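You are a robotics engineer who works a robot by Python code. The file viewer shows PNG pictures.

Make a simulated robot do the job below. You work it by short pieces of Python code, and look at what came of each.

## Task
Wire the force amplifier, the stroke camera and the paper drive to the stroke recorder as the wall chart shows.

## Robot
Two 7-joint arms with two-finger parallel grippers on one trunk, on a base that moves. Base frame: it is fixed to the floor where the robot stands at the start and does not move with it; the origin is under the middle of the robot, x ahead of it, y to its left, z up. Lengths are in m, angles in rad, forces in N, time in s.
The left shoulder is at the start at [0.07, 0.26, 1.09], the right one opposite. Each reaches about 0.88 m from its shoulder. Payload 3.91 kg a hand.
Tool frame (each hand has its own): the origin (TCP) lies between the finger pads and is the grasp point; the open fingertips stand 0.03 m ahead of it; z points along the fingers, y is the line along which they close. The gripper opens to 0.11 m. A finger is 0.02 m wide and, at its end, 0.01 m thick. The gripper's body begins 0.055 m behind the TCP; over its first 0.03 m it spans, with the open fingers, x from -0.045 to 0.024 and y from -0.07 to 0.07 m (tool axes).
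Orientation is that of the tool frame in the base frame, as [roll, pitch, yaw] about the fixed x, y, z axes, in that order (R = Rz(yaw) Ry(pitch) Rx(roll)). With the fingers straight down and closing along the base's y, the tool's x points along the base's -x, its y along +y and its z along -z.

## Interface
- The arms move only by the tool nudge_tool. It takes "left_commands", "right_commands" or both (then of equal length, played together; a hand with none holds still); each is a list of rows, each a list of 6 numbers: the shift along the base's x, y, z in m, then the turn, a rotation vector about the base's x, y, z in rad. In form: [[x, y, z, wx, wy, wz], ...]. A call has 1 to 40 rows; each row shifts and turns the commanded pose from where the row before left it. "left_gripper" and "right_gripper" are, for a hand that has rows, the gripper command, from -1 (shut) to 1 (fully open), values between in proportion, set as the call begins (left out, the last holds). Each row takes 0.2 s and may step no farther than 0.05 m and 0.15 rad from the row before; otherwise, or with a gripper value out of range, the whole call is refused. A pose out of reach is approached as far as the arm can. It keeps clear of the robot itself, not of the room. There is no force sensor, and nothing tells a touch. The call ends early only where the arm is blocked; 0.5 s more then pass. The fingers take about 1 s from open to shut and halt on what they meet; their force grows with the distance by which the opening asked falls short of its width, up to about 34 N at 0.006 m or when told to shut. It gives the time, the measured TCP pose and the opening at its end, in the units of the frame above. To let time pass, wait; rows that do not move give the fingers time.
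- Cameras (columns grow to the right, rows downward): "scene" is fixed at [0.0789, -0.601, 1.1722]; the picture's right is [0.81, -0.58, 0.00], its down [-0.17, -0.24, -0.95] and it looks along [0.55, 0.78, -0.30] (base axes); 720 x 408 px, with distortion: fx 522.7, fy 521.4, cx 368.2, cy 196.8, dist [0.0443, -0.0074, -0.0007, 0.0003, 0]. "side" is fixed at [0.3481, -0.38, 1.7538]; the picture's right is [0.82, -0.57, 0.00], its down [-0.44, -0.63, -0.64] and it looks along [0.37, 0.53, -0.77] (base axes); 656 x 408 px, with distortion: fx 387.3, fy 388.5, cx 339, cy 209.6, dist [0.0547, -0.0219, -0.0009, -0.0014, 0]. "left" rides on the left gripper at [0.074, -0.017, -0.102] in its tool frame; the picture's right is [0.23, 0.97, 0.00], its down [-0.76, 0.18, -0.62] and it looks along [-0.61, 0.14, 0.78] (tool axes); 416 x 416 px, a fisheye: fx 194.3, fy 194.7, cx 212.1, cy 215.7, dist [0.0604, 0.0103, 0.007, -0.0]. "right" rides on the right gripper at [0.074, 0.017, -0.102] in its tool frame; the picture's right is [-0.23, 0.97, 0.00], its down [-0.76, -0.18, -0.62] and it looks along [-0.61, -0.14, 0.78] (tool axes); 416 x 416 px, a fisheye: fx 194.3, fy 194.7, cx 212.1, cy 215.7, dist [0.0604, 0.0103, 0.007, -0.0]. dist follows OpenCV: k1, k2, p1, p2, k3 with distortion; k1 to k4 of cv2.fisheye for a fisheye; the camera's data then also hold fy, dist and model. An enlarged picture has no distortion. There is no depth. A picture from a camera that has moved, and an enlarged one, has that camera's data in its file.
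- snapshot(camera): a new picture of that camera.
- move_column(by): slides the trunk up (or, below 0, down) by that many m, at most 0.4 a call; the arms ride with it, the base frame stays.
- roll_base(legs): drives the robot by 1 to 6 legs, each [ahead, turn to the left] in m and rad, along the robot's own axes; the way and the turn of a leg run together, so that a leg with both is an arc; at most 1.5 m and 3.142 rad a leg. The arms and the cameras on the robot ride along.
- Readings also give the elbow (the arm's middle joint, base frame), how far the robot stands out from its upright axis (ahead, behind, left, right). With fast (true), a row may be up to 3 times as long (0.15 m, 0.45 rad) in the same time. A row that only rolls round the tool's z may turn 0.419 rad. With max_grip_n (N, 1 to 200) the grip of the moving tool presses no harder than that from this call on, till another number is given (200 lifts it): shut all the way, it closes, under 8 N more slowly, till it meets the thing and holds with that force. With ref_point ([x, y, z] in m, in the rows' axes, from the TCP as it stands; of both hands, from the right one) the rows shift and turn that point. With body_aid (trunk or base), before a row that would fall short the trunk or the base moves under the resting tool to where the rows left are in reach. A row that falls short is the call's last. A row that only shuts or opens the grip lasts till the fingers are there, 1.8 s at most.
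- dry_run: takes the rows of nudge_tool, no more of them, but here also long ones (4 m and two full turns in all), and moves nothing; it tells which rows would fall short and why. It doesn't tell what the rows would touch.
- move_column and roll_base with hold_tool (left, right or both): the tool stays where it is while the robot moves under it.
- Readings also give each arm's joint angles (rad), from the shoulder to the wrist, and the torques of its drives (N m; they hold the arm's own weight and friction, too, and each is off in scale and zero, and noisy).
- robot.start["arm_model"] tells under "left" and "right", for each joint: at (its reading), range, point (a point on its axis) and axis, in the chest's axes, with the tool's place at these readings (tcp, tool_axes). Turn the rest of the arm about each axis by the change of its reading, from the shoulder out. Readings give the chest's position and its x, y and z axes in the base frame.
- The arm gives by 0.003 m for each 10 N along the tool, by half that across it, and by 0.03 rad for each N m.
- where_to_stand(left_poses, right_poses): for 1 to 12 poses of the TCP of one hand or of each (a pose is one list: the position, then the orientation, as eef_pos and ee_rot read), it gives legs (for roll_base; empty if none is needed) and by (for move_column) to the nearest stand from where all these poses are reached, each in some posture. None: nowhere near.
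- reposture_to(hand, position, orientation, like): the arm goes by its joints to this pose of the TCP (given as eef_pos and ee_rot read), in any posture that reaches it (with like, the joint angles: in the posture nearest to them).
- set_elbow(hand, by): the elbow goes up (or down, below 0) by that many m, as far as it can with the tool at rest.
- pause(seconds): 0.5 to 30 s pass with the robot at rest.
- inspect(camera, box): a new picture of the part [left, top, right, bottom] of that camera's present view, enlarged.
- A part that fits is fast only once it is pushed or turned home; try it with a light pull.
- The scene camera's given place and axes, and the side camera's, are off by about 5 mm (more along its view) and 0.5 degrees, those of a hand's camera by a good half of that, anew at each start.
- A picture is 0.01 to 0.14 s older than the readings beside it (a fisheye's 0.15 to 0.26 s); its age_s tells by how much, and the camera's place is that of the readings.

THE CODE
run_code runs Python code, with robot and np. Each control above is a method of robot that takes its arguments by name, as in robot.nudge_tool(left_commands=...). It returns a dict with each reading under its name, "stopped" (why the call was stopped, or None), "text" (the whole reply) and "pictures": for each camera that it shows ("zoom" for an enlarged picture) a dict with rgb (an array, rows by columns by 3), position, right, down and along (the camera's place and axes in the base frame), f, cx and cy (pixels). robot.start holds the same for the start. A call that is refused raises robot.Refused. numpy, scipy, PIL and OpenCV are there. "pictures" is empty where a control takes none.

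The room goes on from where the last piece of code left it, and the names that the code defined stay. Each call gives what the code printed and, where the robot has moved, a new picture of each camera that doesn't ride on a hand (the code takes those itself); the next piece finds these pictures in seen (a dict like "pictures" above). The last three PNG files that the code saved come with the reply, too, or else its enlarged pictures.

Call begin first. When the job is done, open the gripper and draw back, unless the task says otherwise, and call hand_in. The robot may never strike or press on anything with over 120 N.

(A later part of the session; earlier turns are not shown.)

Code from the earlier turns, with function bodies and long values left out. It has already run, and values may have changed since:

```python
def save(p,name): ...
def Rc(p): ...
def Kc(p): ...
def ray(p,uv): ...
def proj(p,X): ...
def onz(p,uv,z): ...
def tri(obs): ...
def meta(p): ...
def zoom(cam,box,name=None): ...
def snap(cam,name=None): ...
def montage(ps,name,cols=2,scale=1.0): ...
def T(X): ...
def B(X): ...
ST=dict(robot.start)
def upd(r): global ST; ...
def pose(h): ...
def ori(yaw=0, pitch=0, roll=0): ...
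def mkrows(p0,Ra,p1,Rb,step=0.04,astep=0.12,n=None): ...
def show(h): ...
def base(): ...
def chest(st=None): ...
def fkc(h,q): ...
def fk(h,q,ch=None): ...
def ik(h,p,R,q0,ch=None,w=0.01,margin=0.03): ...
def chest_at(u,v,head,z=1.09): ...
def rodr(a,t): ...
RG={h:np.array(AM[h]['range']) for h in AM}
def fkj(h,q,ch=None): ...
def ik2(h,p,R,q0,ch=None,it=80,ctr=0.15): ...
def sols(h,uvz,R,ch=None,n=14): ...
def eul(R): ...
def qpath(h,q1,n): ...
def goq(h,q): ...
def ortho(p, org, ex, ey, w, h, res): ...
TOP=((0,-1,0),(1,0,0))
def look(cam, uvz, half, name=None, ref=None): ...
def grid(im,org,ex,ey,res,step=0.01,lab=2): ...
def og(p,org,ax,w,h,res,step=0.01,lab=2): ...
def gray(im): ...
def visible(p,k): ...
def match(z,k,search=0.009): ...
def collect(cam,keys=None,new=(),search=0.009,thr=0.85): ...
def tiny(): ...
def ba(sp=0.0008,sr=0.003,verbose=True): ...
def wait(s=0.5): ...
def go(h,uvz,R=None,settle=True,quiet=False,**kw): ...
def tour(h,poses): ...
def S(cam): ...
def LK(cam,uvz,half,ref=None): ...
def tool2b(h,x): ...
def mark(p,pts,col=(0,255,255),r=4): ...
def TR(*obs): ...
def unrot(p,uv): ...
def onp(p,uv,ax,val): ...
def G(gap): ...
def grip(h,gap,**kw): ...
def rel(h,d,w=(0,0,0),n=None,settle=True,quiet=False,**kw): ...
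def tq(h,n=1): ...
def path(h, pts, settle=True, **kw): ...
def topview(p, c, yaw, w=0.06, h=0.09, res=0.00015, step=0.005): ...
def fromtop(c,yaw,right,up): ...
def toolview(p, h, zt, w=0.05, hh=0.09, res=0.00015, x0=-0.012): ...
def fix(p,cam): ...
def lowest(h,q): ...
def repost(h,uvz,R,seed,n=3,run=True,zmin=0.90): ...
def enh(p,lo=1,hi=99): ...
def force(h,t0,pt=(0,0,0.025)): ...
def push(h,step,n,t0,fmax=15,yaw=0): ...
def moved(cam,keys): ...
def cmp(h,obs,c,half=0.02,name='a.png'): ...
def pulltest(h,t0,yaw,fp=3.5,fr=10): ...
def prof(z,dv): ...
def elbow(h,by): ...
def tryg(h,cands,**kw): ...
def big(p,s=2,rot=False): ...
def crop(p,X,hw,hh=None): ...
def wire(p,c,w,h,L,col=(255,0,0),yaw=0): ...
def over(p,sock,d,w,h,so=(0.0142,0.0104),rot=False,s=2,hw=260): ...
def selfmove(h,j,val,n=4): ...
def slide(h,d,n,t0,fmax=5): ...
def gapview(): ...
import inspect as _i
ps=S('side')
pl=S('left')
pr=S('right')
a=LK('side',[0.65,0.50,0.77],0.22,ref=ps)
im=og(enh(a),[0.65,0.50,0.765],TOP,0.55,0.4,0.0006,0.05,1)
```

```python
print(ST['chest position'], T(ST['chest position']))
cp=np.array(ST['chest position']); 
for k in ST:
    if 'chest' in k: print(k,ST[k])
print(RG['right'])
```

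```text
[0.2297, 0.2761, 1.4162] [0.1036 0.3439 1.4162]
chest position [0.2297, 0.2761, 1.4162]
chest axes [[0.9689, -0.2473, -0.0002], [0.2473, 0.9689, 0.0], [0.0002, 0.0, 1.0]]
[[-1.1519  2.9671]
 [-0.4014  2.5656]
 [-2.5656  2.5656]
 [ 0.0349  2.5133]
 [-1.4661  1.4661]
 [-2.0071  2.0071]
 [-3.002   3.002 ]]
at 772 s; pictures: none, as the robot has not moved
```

```python
for z in [1.416,1.37,1.32]:
  for (u,v) in [(0.66,0.42),(0.67,0.38)]:
    for yaw in [30,55,80,90]:
        s=sols('right',(u,v,0.7922),ori(yaw,4),chest_at(0.1036,0.3439,8.7,z),n=8)
        print(z,(u,v),yaw,[(q.round(2).tolist(),round(m,2)) for q,m in s[:1]])
for z in [1.416,1.37,1.32]:
    s=sols('right',(0.44,0.101,0.832),ori(0,4),chest_at(0.1036,0.3439,8.7,z),n=8); print('CAM',z,[(q.round(2).tolist(),round(m,2)) for q,m in s[:2]])
    s=sols('right',(0.64,0.238,0.832),ori(0,4),chest_at(0.1036,0.3439,8.7,z),n=8); print('DATA',z,[(q.round(2).tolist(),round(m,2)) for q,m in s[:2]])
```

```text
1.416 (0.66, 0.42) 30 []
1.416 (0.66, 0.42) 55 []
1.416 (0.66, 0.42) 80 []
1.416 (0.66, 0.42) 90 []
1.416 (0.67, 0.38) 30 [([0.68, -0.18, -0.5, 0.44, -0.32, -1.02, 0.42], np.float64(0.22))]
1.416 (0.67, 0.38) 55 [([0.68, -0.19, -0.44, 0.42, -0.31, -1.03, -0.07], np.float64(0.21))]
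1.416 (0.67, 0.38) 80 [([0.69, -0.21, -0.36, 0.39, -0.25, -1.04, -0.62], np.float64(0.19))]
1.416 (0.67, 0.38) 90 [([0.69, -0.22, -0.32, 0.37, -0.2, -1.04, -0.86], np.float64(0.18))]
1.37 (0.66, 0.42) 30 [([0.67, -0.19, -0.55, 0.64, -0.52, -1.18, 0.68], np.float64(0.21))]
1.37 (0.66, 0.42) 55 [([1.08, -0.31, -2.29, 0.37, -0.84, 0.26, 1.74], np.float64(0.09))]
1.37 (0.66, 0.42) 80 [([0.76, -0.19, -0.6, 0.48, -0.7, -1.05, -0.03], np.float64(0.21))]
1.37 (0.66, 0.42) 90 [([0.73, -0.2, -0.52, 0.51, -0.63, -1.11, -0.31], np.float64(0.2))]
1.37 (0.67, 0.38) 30 [([1.0, -0.14, -1.59, 0.45, -1.0, -0.29, 1.7], np.float64(0.27))]
1.37 (0.67, 0.38) 55 [([1.03, -0.14, -1.7, 0.44, -0.99, -0.17, 1.33], np.float64(0.26))]
1.37 (0.67, 0.38) 80 [([0.73, -0.1, -0.58, 0.58, -0.81, -1.07, 0.02], np.float64(0.3))]
1.37 (0.67, 0.38) 90 [([0.77, -0.1, -0.62, 0.53, -0.84, -1.02, -0.11], np.float64(0.3))]
1.32 (0.66, 0.42) 30 [([0.76, -0.14, -0.64, 0.72, -1.01, -1.18, 1.19], np.float64(0.26))]
1.32 (0.66, 0.42) 55 [([1.1, -0.14, -1.67, 0.64, -1.1, -0.24, 1.5], np.float64(0.26))]
1.32 (0.66, 0.42) 80 [([0.75, -0.15, -0.52, 0.69, -0.99, -1.22, 0.22], np.float64(0.25))]
1.32 (0.66, 0.42) 90 [([1.02, -0.15, -1.28, 0.5, -1.16, -0.5, 0.6], np.float64(0.25))]
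1.32 (0.67, 0.38) 30 [([1.11, -0.03, -1.67, 0.78, -1.11, -0.29, 1.96], np.float64(0.35))]
1.32 (0.67, 0.38) 55 [([1.14, -0.02, -1.75, 0.8, -1.08, -0.2, 1.57], np.float64(0.38))]
1.32 (0.67, 0.38) 80 [([1.14, -0.03, -1.77, 0.77, -1.08, -0.14, 1.12], np.float64(0.37))]
1.32 (0.67, 0.38) 90 [([1.15, -0.04, -1.78, 0.75, -1.08, -0.11, 0.94], np.float64(0.36))]
CAM 1.416 [([-0.28, 0.01, -0.1, 1.89, 0.84, -1.52, -0.59], np.float64(0.41)), ([1.17, -0.4, 2.49, 1.91, 0.55, -0.72, -2.73], np.float64(0.0))]
DATA 1.416 [([0.28, -0.09, -0.22, 1.25, 0.48, -1.46, -0.09], np.float64(0.31))]
CAM 1.37 [([-0.3, 0.19, -0.24, 2.05, 0.73, -1.68, -0.28], np.float64(0.32)), ([0.75, 0.85, -1.62, 2.03, -1.1, -0.83, 2.72], np.float64(0.28))]
DATA 1.37 [([0.3, -0.03, -0.36, 1.38, 0.73, -1.63, -0.22], np.float64(0.37))]
CAM 1.32 [([-0.32, 0.14, -0.09, 2.21, 0.32, -1.83, -0.03], np.float64(0.17)), ([1.05, 0.82, -1.91, 2.2, -1.14, -0.77, 3.0], np.float64(0.0))]
DATA 1.32 [([1.19, 0.4, -1.73, 1.45, -1.19, -0.37, 2.73], np.float64(0.27)), ([0.27, -0.05, -0.13, 1.58, -0.16, -1.79, 0.44], np.float64(0.22))]
at 772 s; pictures: none, as the robot has not moved
```

```python
t0=tq('right')
go('right',(0.615,0.12,0.935),ori(-70,8),step=0.02)
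go('right',(0.69,0.05,0.935),ori(-80,8),step=0.02)
go('left',(0.65,0.62,0.93),ori(-75,30))
ps=S('side'); pl=S('left'); pr=S('right')
montage([enh(pl),enh(pr)],'b.png',2,2.0)
im=og(enh(pl),[0.65,0.48,0.765],TOP,0.4,0.3,0.0005,0.05,1)
montage([im],'a.png',1)
```

```text
right uvz [0.6158 0.121  0.935 ] zyx [-69.7757   0.1472   7.7923] gap 0.0168 q [0.222, 0.258, -0.382, 1.724, 0.581, -1.909, 1.145] elbow [0.3326 0.0306 1.0649] t 773.3
right uvz [0.6901 0.0506 0.9358] zyx [-80.0564  -0.0336   7.9068] gap 0.0168 q [0.377, 0.23, -0.168, 1.424, 0.586, -1.819, 1.052] elbow [0.3877 0.0416 1.0845] t 775.7
left uvz [0.6508 0.622  0.931 ] zyx [-75.079    0.1784  29.9086] gap 0.1099 q [0.651, -0.178, 0.862, 0.983, -1.262, -1.709, -0.796] elbow [0.3827 0.6064 1.1294] t 777.2
at 777 s; pictures: scene, side, b.png, a.png
```

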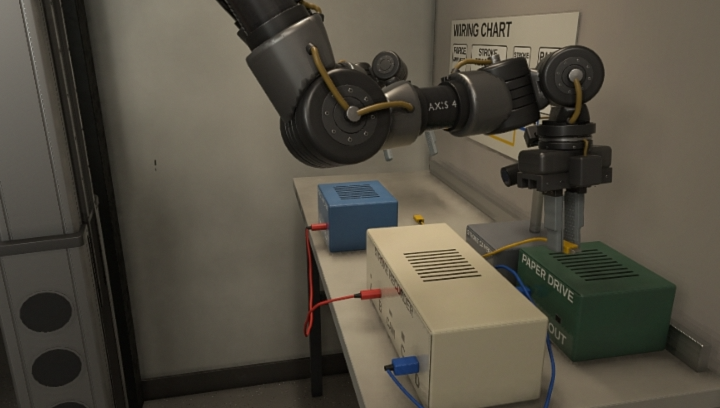

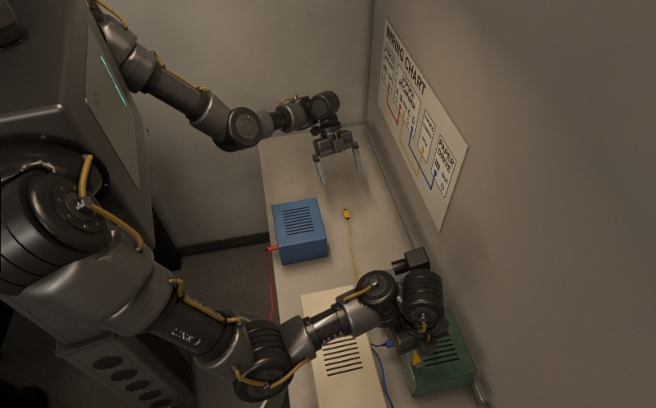

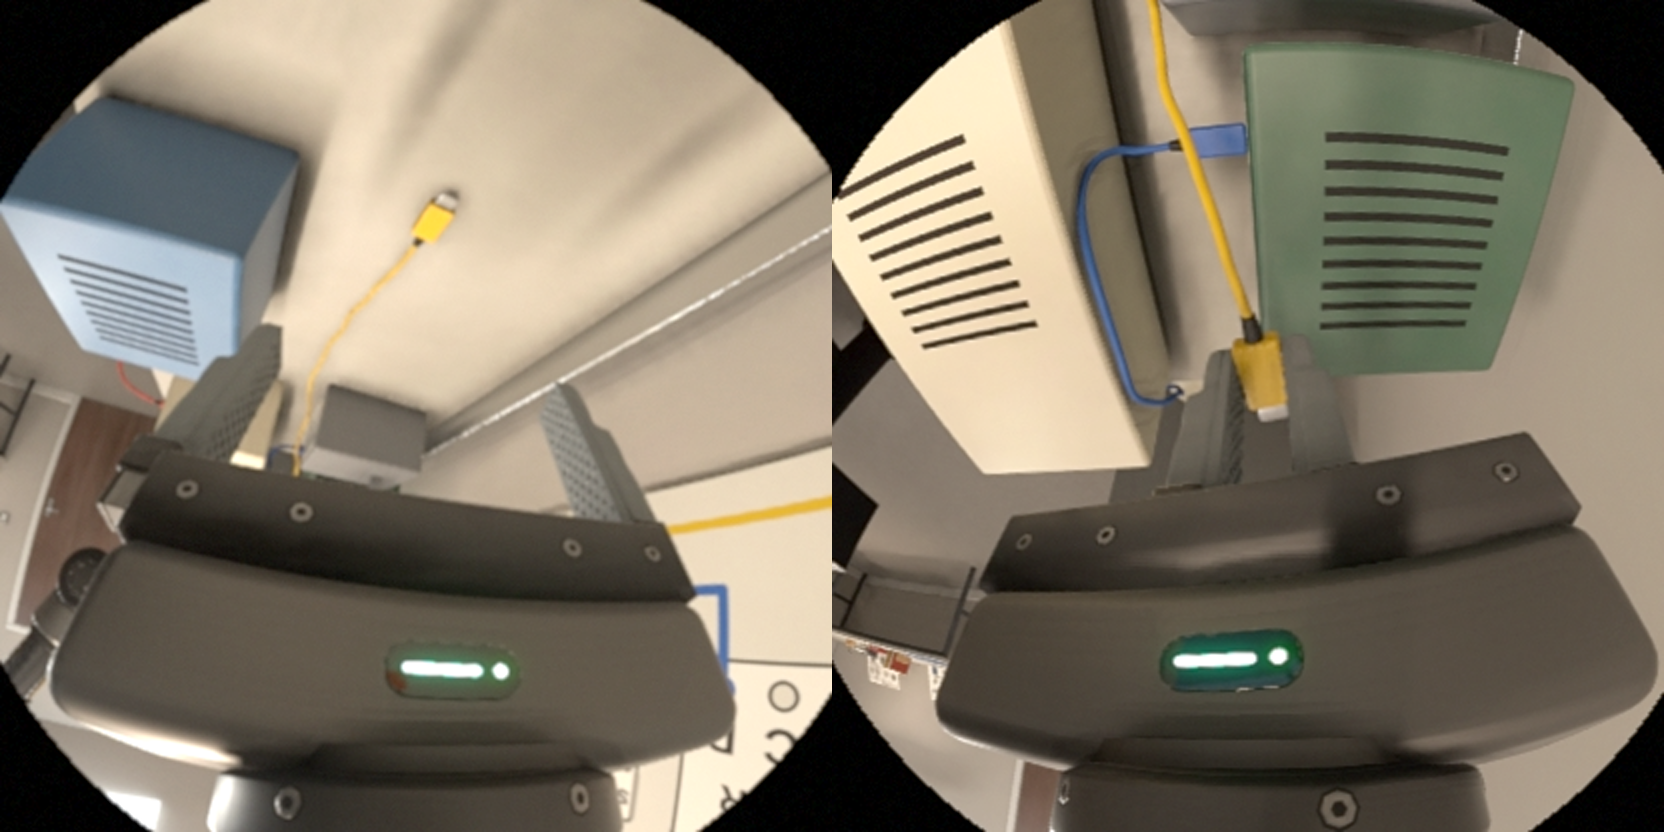

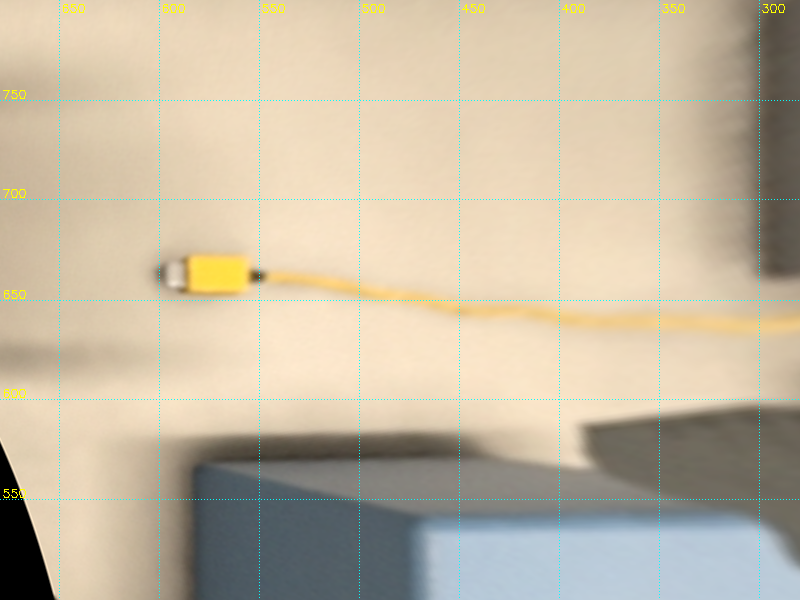

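```python
go('right',(0.73,0.03,0.935),ori(-80,8),step=0.02)
go('right',(0.73,-0.05,0.935),ori(-80,8),step=0.02)
ps=S('side'); pl=S('left'); pr=S('right')
montage([enh(pl),enh(pr)],'b.png',2,2.0)
im=og(enh(pl),[0.65,0.48,0.765],TOP,0.4,0.3,0.0005,0.05,1)
montage([im],'a.png',1)
```

```text
right uvz [0.7299 0.0305 0.9342] zyx [-80.0564  -0.0336   7.9068] gap 0.0168 q [0.489, 0.206, -0.08, 1.229, 0.541, -1.728, 0.991] elbow [0.4261 0.0513 1.1042] t 778.9
right uvz [ 0.7296 -0.0504  0.9346] zyx [-80.0618   0.3169   8.4799] gap 0.0168 q [0.487, 0.265, 0.087, 1.18, 0.483, -1.674, 0.869] elbow [0.4257 0.0273 1.1105] t 780.9
at 781 s; pictures: scene, side, b.png, a.png
```

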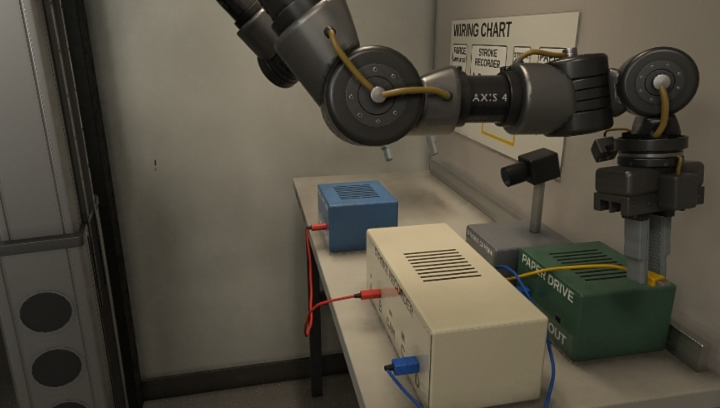

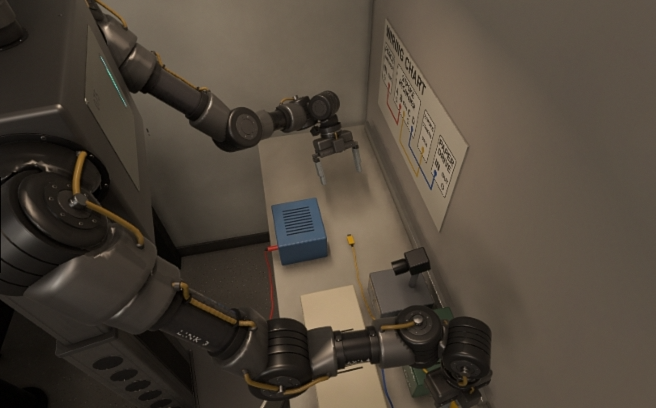

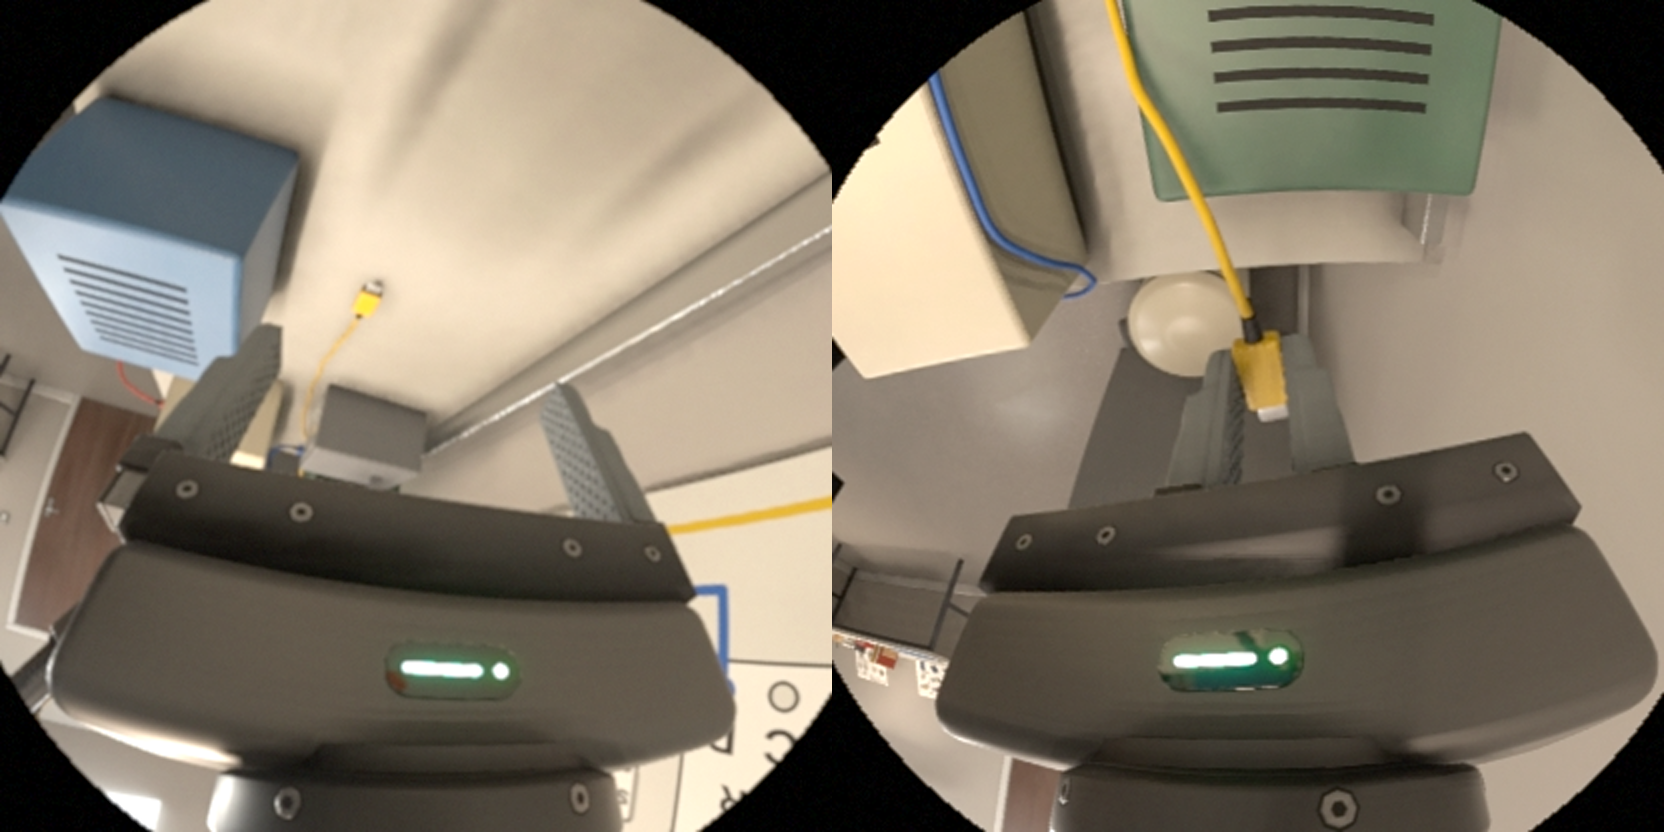

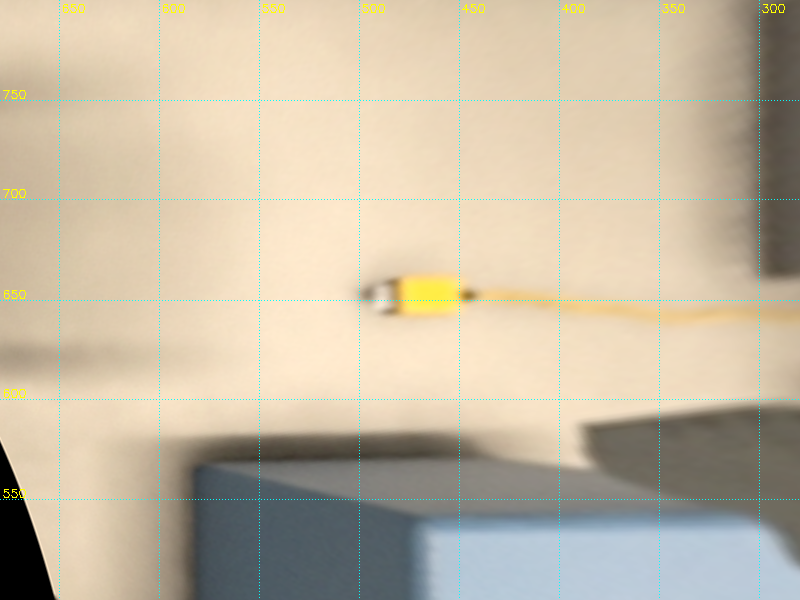

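```python
go('right',(0.73,-0.112,0.935),ori(-80,8),step=0.02)
ps=S('side'); pl=S('left'); pr=S('right')
montage([enh(pl),enh(pr)],'b.png',2,1.5)
im=og(enh(LK('side',[0.65,0.42,0.77],0.13,ref=ps)),[0.65,0.42,0.765],TOP,0.3,0.24,0.0005,0.05,1)
montage([im],'a.png',1)
```

```text
right uvz [ 0.729  -0.1126  0.9351] zyx [-79.9992  -0.0336   7.9641] gap 0.0168 q [0.524, 0.314, 0.229, 1.077, 0.421, -1.62, 0.775] elbow [0.4352 0.0076 1.1218] t 782.9
at 783 s; pictures: scene, side, b.png, a.png
```

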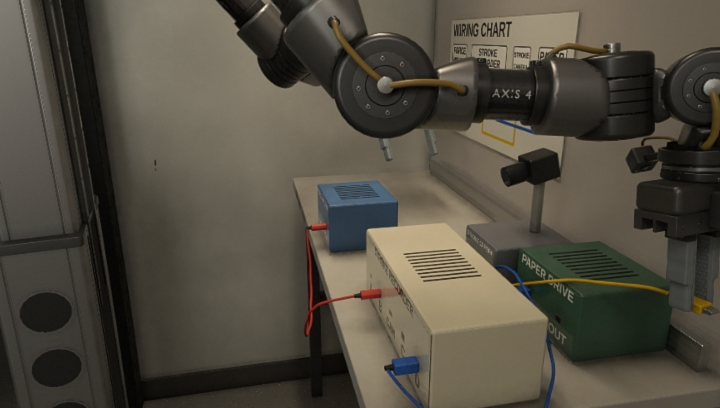

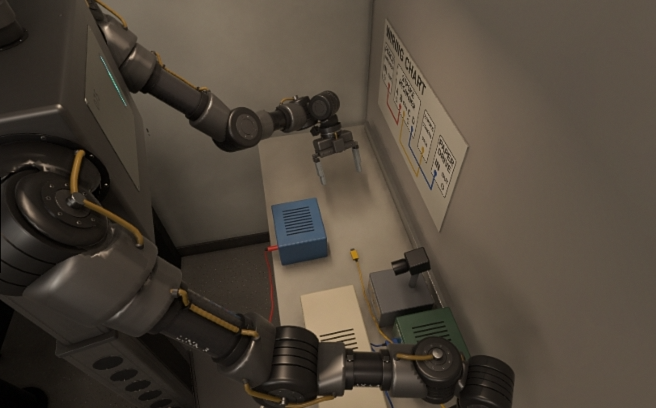

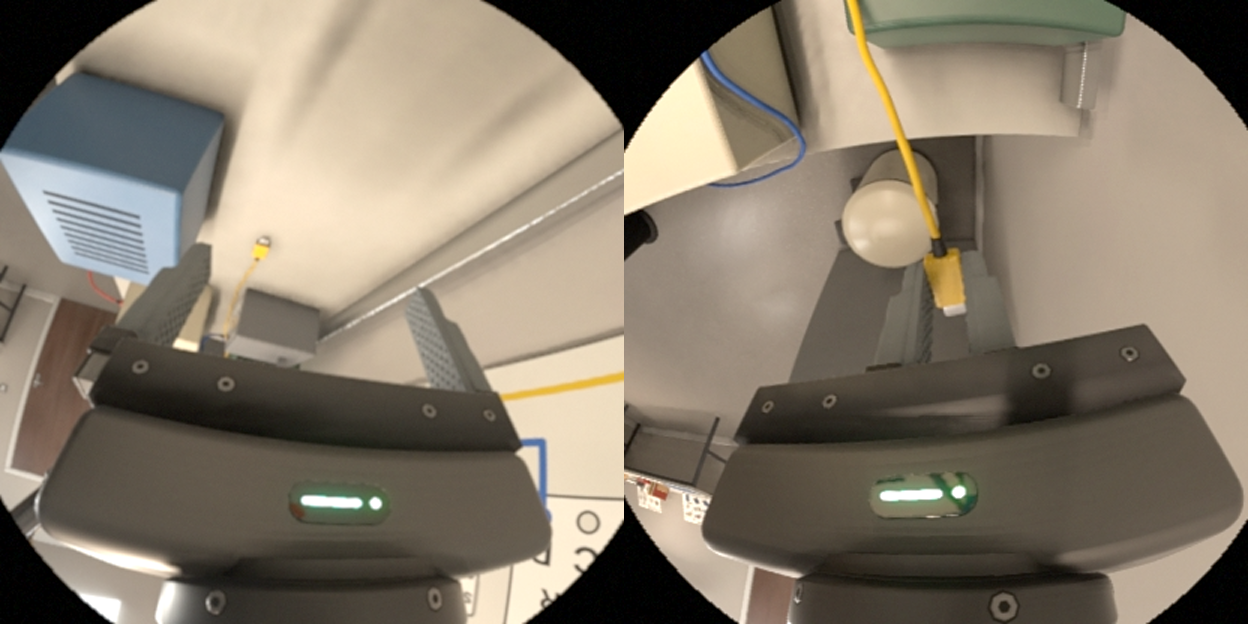

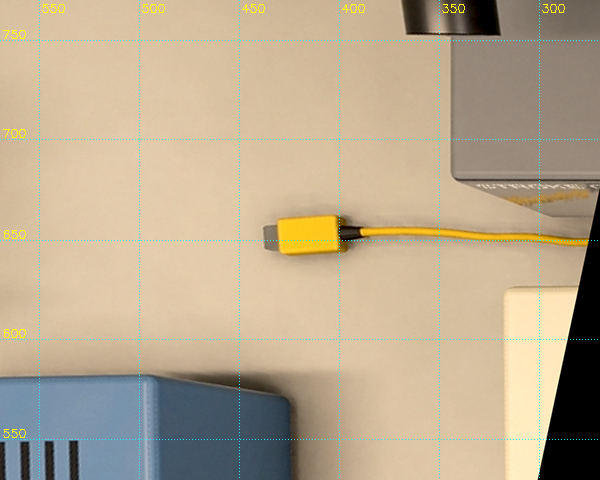

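```python
go('right',(0.70,-0.07,0.965),ori(-80,8),step=0.02)
go('right',(0.60,-0.04,0.965),ori(-75,6),step=0.02)
go('right',(0.51,0.02,0.955),ori(-60,4),step=0.02)
ps=S('side'); pl=S('left'); pr=S('right')
montage([enh(pl),enh(pr)],'b.png',2,1.5)
```

```text
right uvz [ 0.7023 -0.0686  0.9671] zyx [-80.0069  -0.0904   7.8495] gap 0.0168 q [0.414, 0.323, 0.098, 1.368, 0.496, -1.824, 0.846] elbow [0.4007 0.0027 1.1016] t 784.4
right uvz [ 0.5981 -0.0426  0.9636] zyx [-74.7625  -0.3757   5.9589] gap 0.0168 q [0.122, 0.318, 0.099, 1.787, 0.525, -1.972, 0.826] elbow [ 0.3025 -0.0094  1.0632] t 786.7
right uvz [0.5093 0.0215 0.9574] zyx [-60.0898   0.3196   4.1254] gap 0.0168 q [-0.115, 0.257, 0.028, 2.087, 0.489, -1.99, 0.756] elbow [0.2182 0.0009 1.0472] t 788.9
at 789 s; pictures: scene, side, b.png
```

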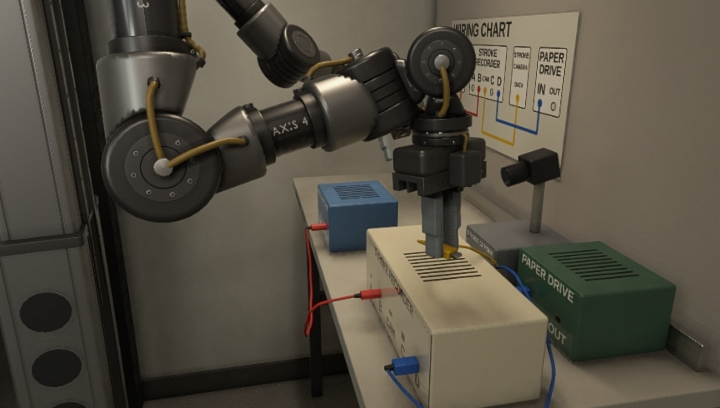

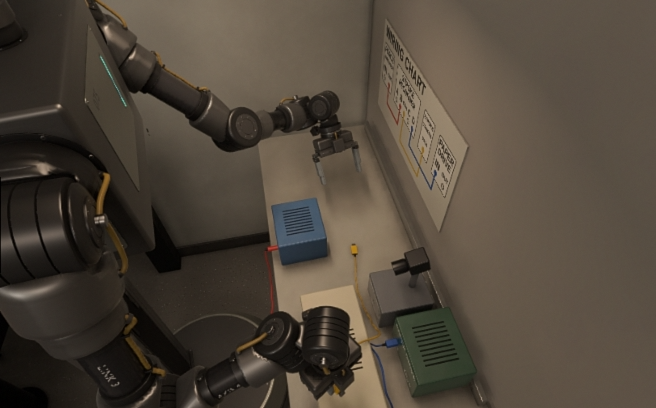

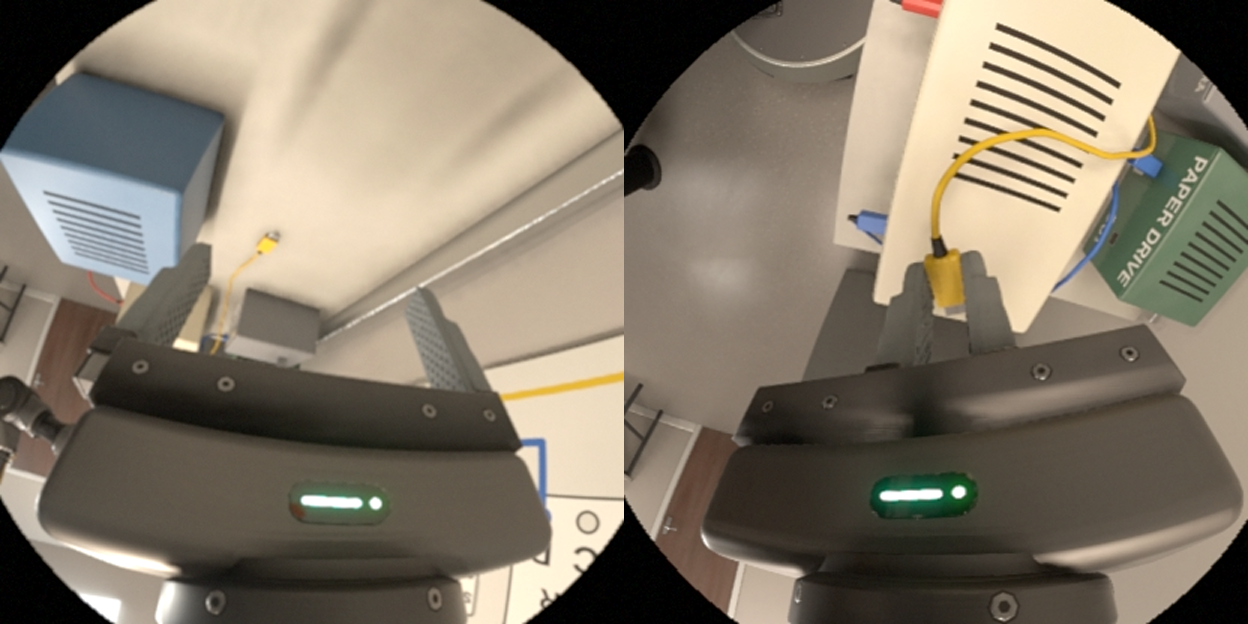

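```python
a=LK('side',[0.64,0.15,0.83],0.09); b=LK('scene',[0.63,0.14,0.85],0.08); c=LK('right',[0.63,0.14,0.85],0.08)
montage([enh(a),enh(b),enh(c)],'a.png',3,1.0)
print(a['rgb'].shape,b['rgb'].shape,c['rgb'].shape)
```

```text
(412, 656, 3) (411, 720, 3) (416, 416, 3)
at 789 s; pictures: none, as the robot has not moved
```

```python
montage([enh(a),enh(b),enh(c)],'c1.png',2,1.3)
```

```text
at 789 s; pictures: c1.png
```

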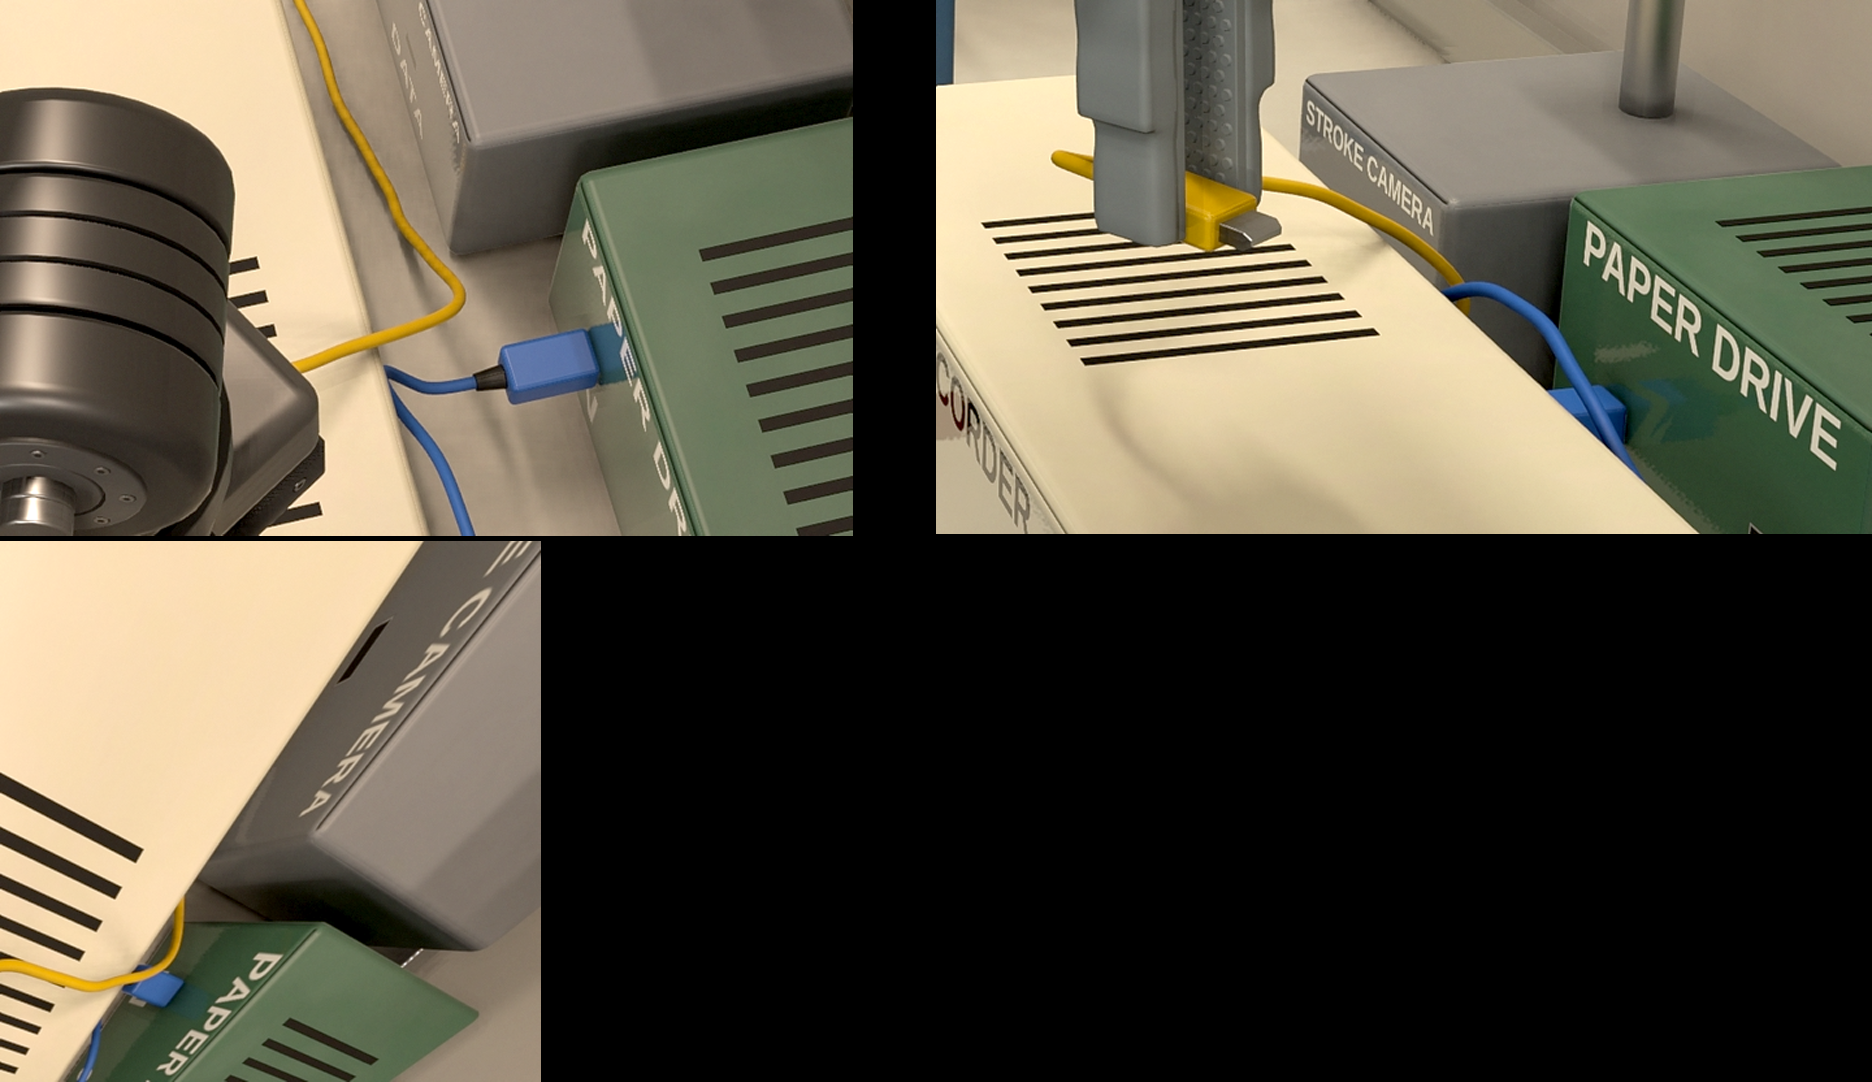

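```python
tryg('right',[((0.50,0.14,1.02),ori(-50,18)),((0.50,0.14,1.0),ori(-50,22))],step=0.02)
tryg('right',[((0.45,0.23,1.02),ori(-25,24)),((0.47,0.22,1.0),ori(-25,26))],step=0.02)
ps=S('side'); pl=S('left'); pr=S('right')
montage([enh(pl),enh(pr)],'b.png',2,1.5)
```

```text
no: (0.5, 0.14, 1.02) right hand would fall short: row 4, 5, 6, 7 (row 4: joint 6 at its end (1 is at the shoulder); short by 0.018 m and 0.035 rad; another posture of the 
no: (0.5, 0.14, 1.0) right hand would fall short: row 6, 7 (row 6: joint 6 at its end (1 is at the shoulder); short by 0.01 m and 0.017 rad; another posture of the arm rea
Traceback (most recent call last):
  File "code138", line 2, in <module>
    tryg('right',[((0.50,0.14,1.02),ori(-50,18)),((0.50,0.14,1.0),ori(-50,22))],step=0.02)
    ~~~~^^^^^^^^^^^^^^^^^^^^^^^^^^^^^^^^^^^^^^^^^^^^^^^^^^^^^^^^^^^^^^^^^^^^^^^^^^^^^^^^^^
  File "code83", line 8, in tryg
    raise RuntimeError('none')
RuntimeError: none
at 789 s; pictures: scene, side
```

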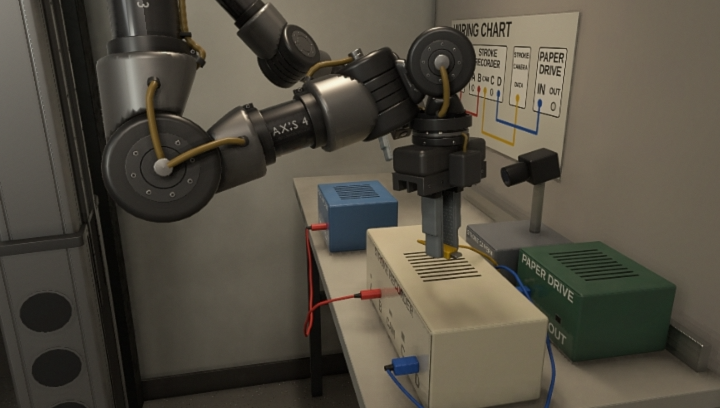

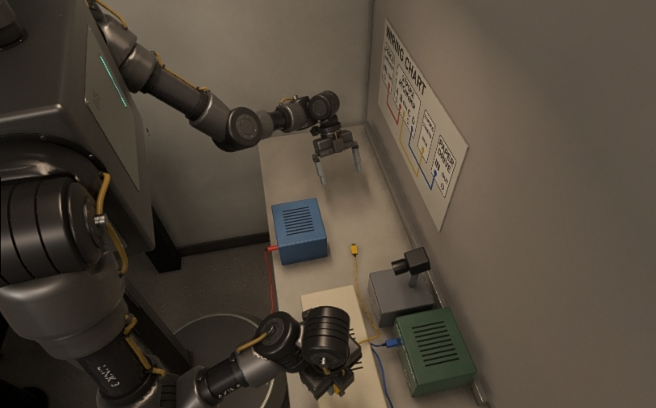

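```python
tryg('right',[((0.50,0.08,0.96),ori(-35,18,5)),((0.50,0.08,0.95),ori(-35,18,5))],step=0.02)
tryg('right',[((0.48,0.20,0.98),ori(-20,25,10)),((0.48,0.20,0.96),ori(-20,25,10))],step=0.02)
ps=S('side'); pl=S('left'); pr=S('right')
montage([enh(pl),enh(pr)],'b.png',2,1.5)
```

```text
right uvz [0.5016 0.0808 0.9583] zyx [-34.9686   5.0418  18.1782] gap 0.0168 q [-0.237, 0.365, -0.241, 2.236, 0.29, -1.691, 0.859] elbow [ 0.1786 -0.0403  1.0628] t 791.0
right uvz [0.48   0.1991 0.9807] zyx [-20.2726   9.739   24.6138] gap 0.0168 q [-0.044, 0.496, -0.679, 2.32, -0.192, -1.684, 1.532] elbow [ 0.249  -0.0626  1.0724] t 793.4
at 793 s; pictures: scene, side, b.png
```

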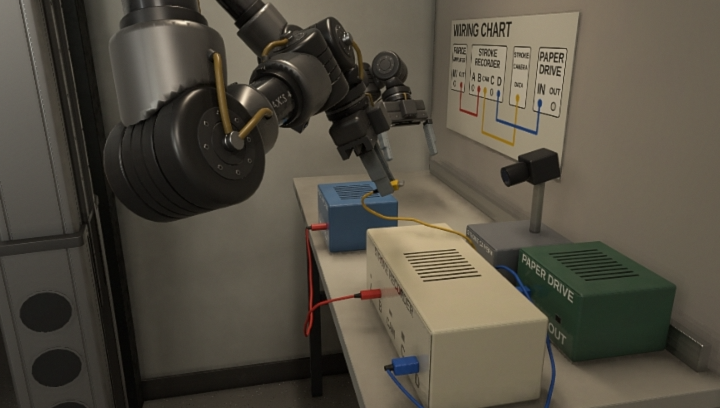

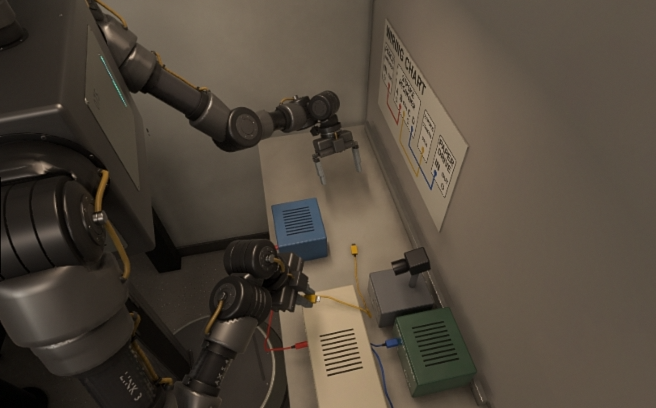

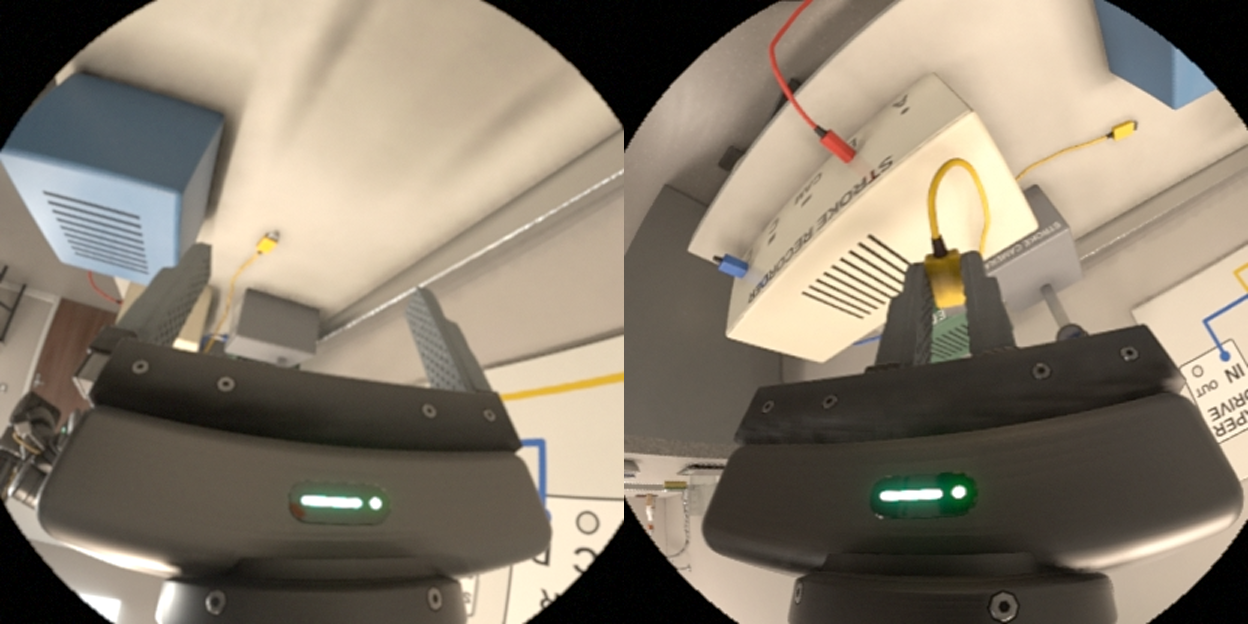

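```python
tryg('right',[((0.43,0.29,0.97),ori(-15,22,20)),((0.45,0.28,0.96),ori(-15,22,20)),((0.46,0.26,0.96),ori(-15,22,15))],step=0.02)
ps=S('side'); pl=S('left'); pr=S('right')
montage([enh(pl),enh(pr)],'b.png',2,1.5)
```

```text
right uvz [0.4296 0.2907 0.9702] zyx [-14.8454  19.9939  22.2624] gap 0.0168 q [0.117, 0.471, -0.976, 2.29, -0.569, -1.576, 2.126] elbow [ 0.2933 -0.0373  1.0703] t 795.7
at 796 s; pictures: scene, side, b.png
```

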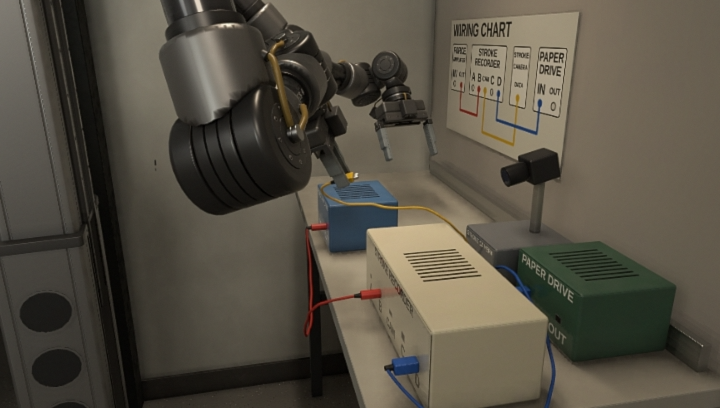

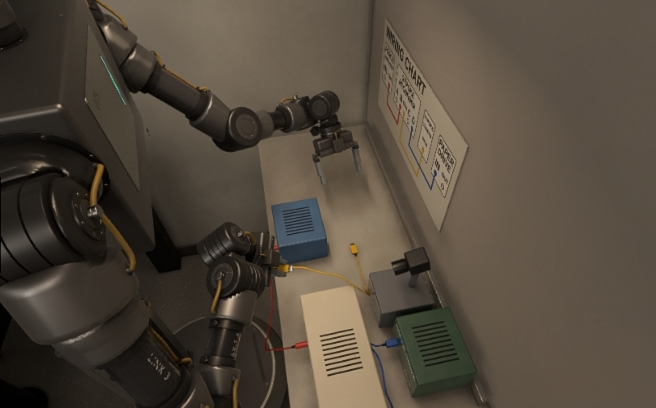

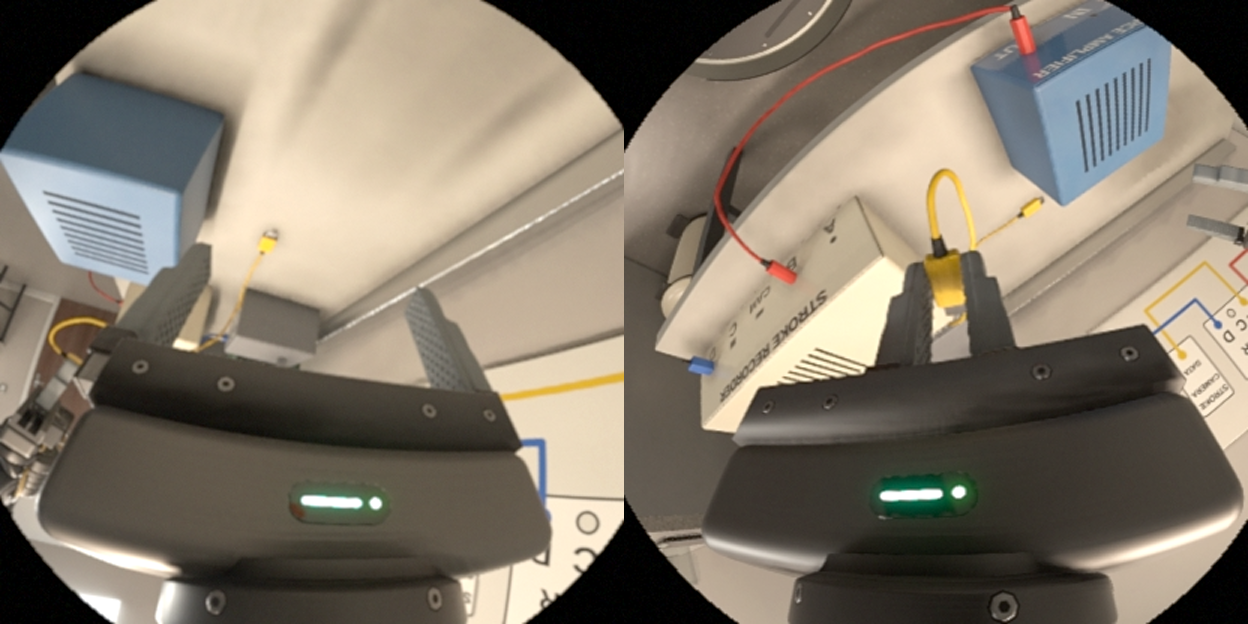

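```python
tryg('right',[((0.41,0.20,0.93),ori(-20,14,8)),((0.42,0.20,0.93),ori(-20,18,10))],step=0.02)
tryg('right',[((0.415,0.101,0.885),ori(-10,6,0)),((0.42,0.101,0.885),ori(-10,10,0))],step=0.02)
ps=S('side'); pl=S('left'); pr=S('right')
montage([enh(pl),enh(pr)],'b.png',2,1.5)
```

```text
right uvz [0.4099 0.1994 0.9285] zyx [-19.6608   8.0395  14.0639] gap 0.0168 q [-0.262, 0.431, -0.613, 2.276, -0.073, -1.593, 1.319] elbow [ 0.168  -0.0506  1.0696] t 798.0
right uvz [0.4143 0.1034 0.8857] zyx [-10.0841   0.0907   6.0161] gap 0.0168 q [-0.424, 0.089, -0.066, 2.147, 0.248, -1.621, 0.18] elbow [0.0931 0.0487 1.0578] t 800.9
at 801 s; pictures: scene, side, b.png
```

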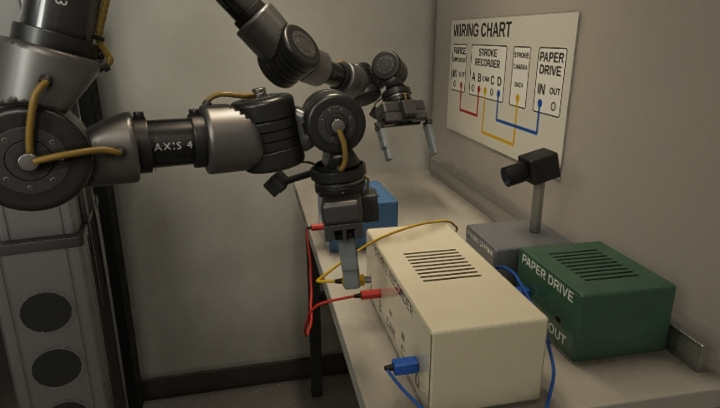

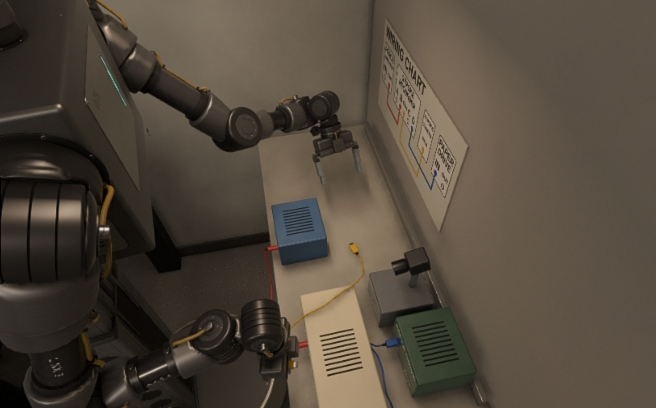

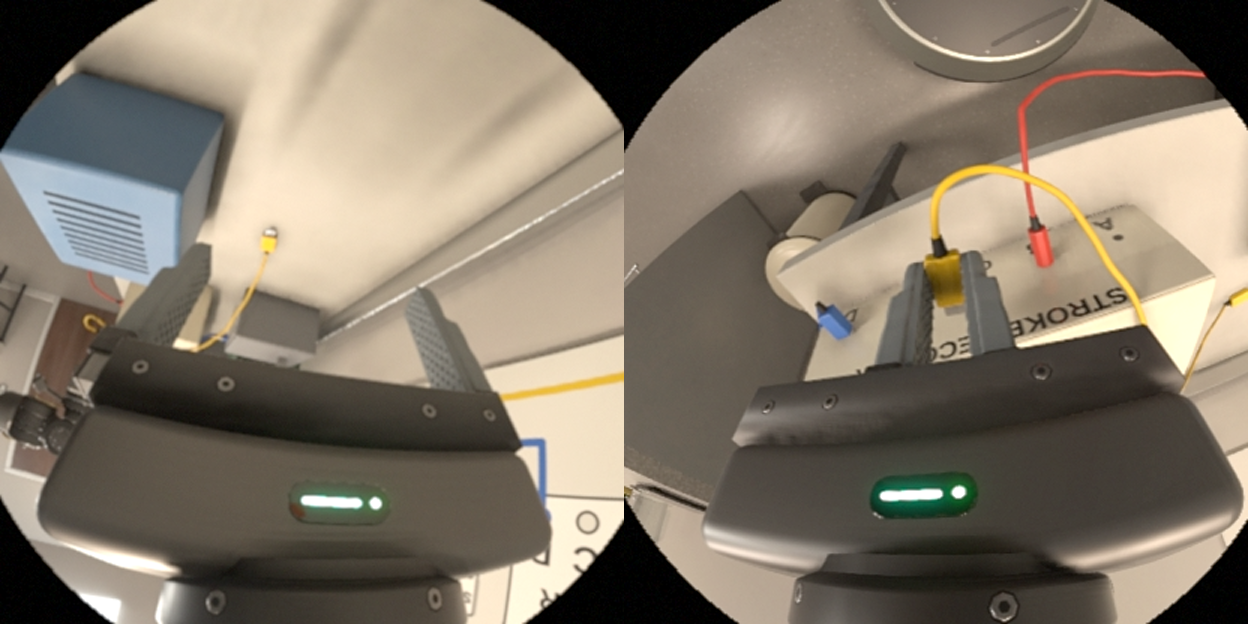

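```python
go('right',(0.425,0.101,0.86),ori(0.4,4),step=0.02)
go('right',(0.425,0.101,0.832),ori(0.4,4),step=0.015)
t0=tq('right')
CAM=np.array([0.472,0.101,0.806])
a=LK('right',[0.462,0.101,0.806],0.035); b=LK('scene',[0.455,0.101,0.81],0.04)
montage([enh(big(a,2,True)),enh(b)],'c2.png',2,1.0)
```

```text
right uvz [0.4277 0.1001 0.8605] zyx [0.226  0.091  4.0107] gap 0.0168 q [-0.375, -0.003, 0.042, 2.037, 0.211, -1.593, -0.103] elbow [0.1018 0.0816 1.0528] t 802.6
right uvz [0.4238 0.1028 0.8319] zyx [0.226  0.091  4.0107] gap 0.0168 q [-0.375, -0.037, 0.065, 1.946, 0.206, -1.497, -0.133] elbow [0.1037 0.0907 1.0538] t 804.1
at 804 s; pictures: scene, side, c2.png
```

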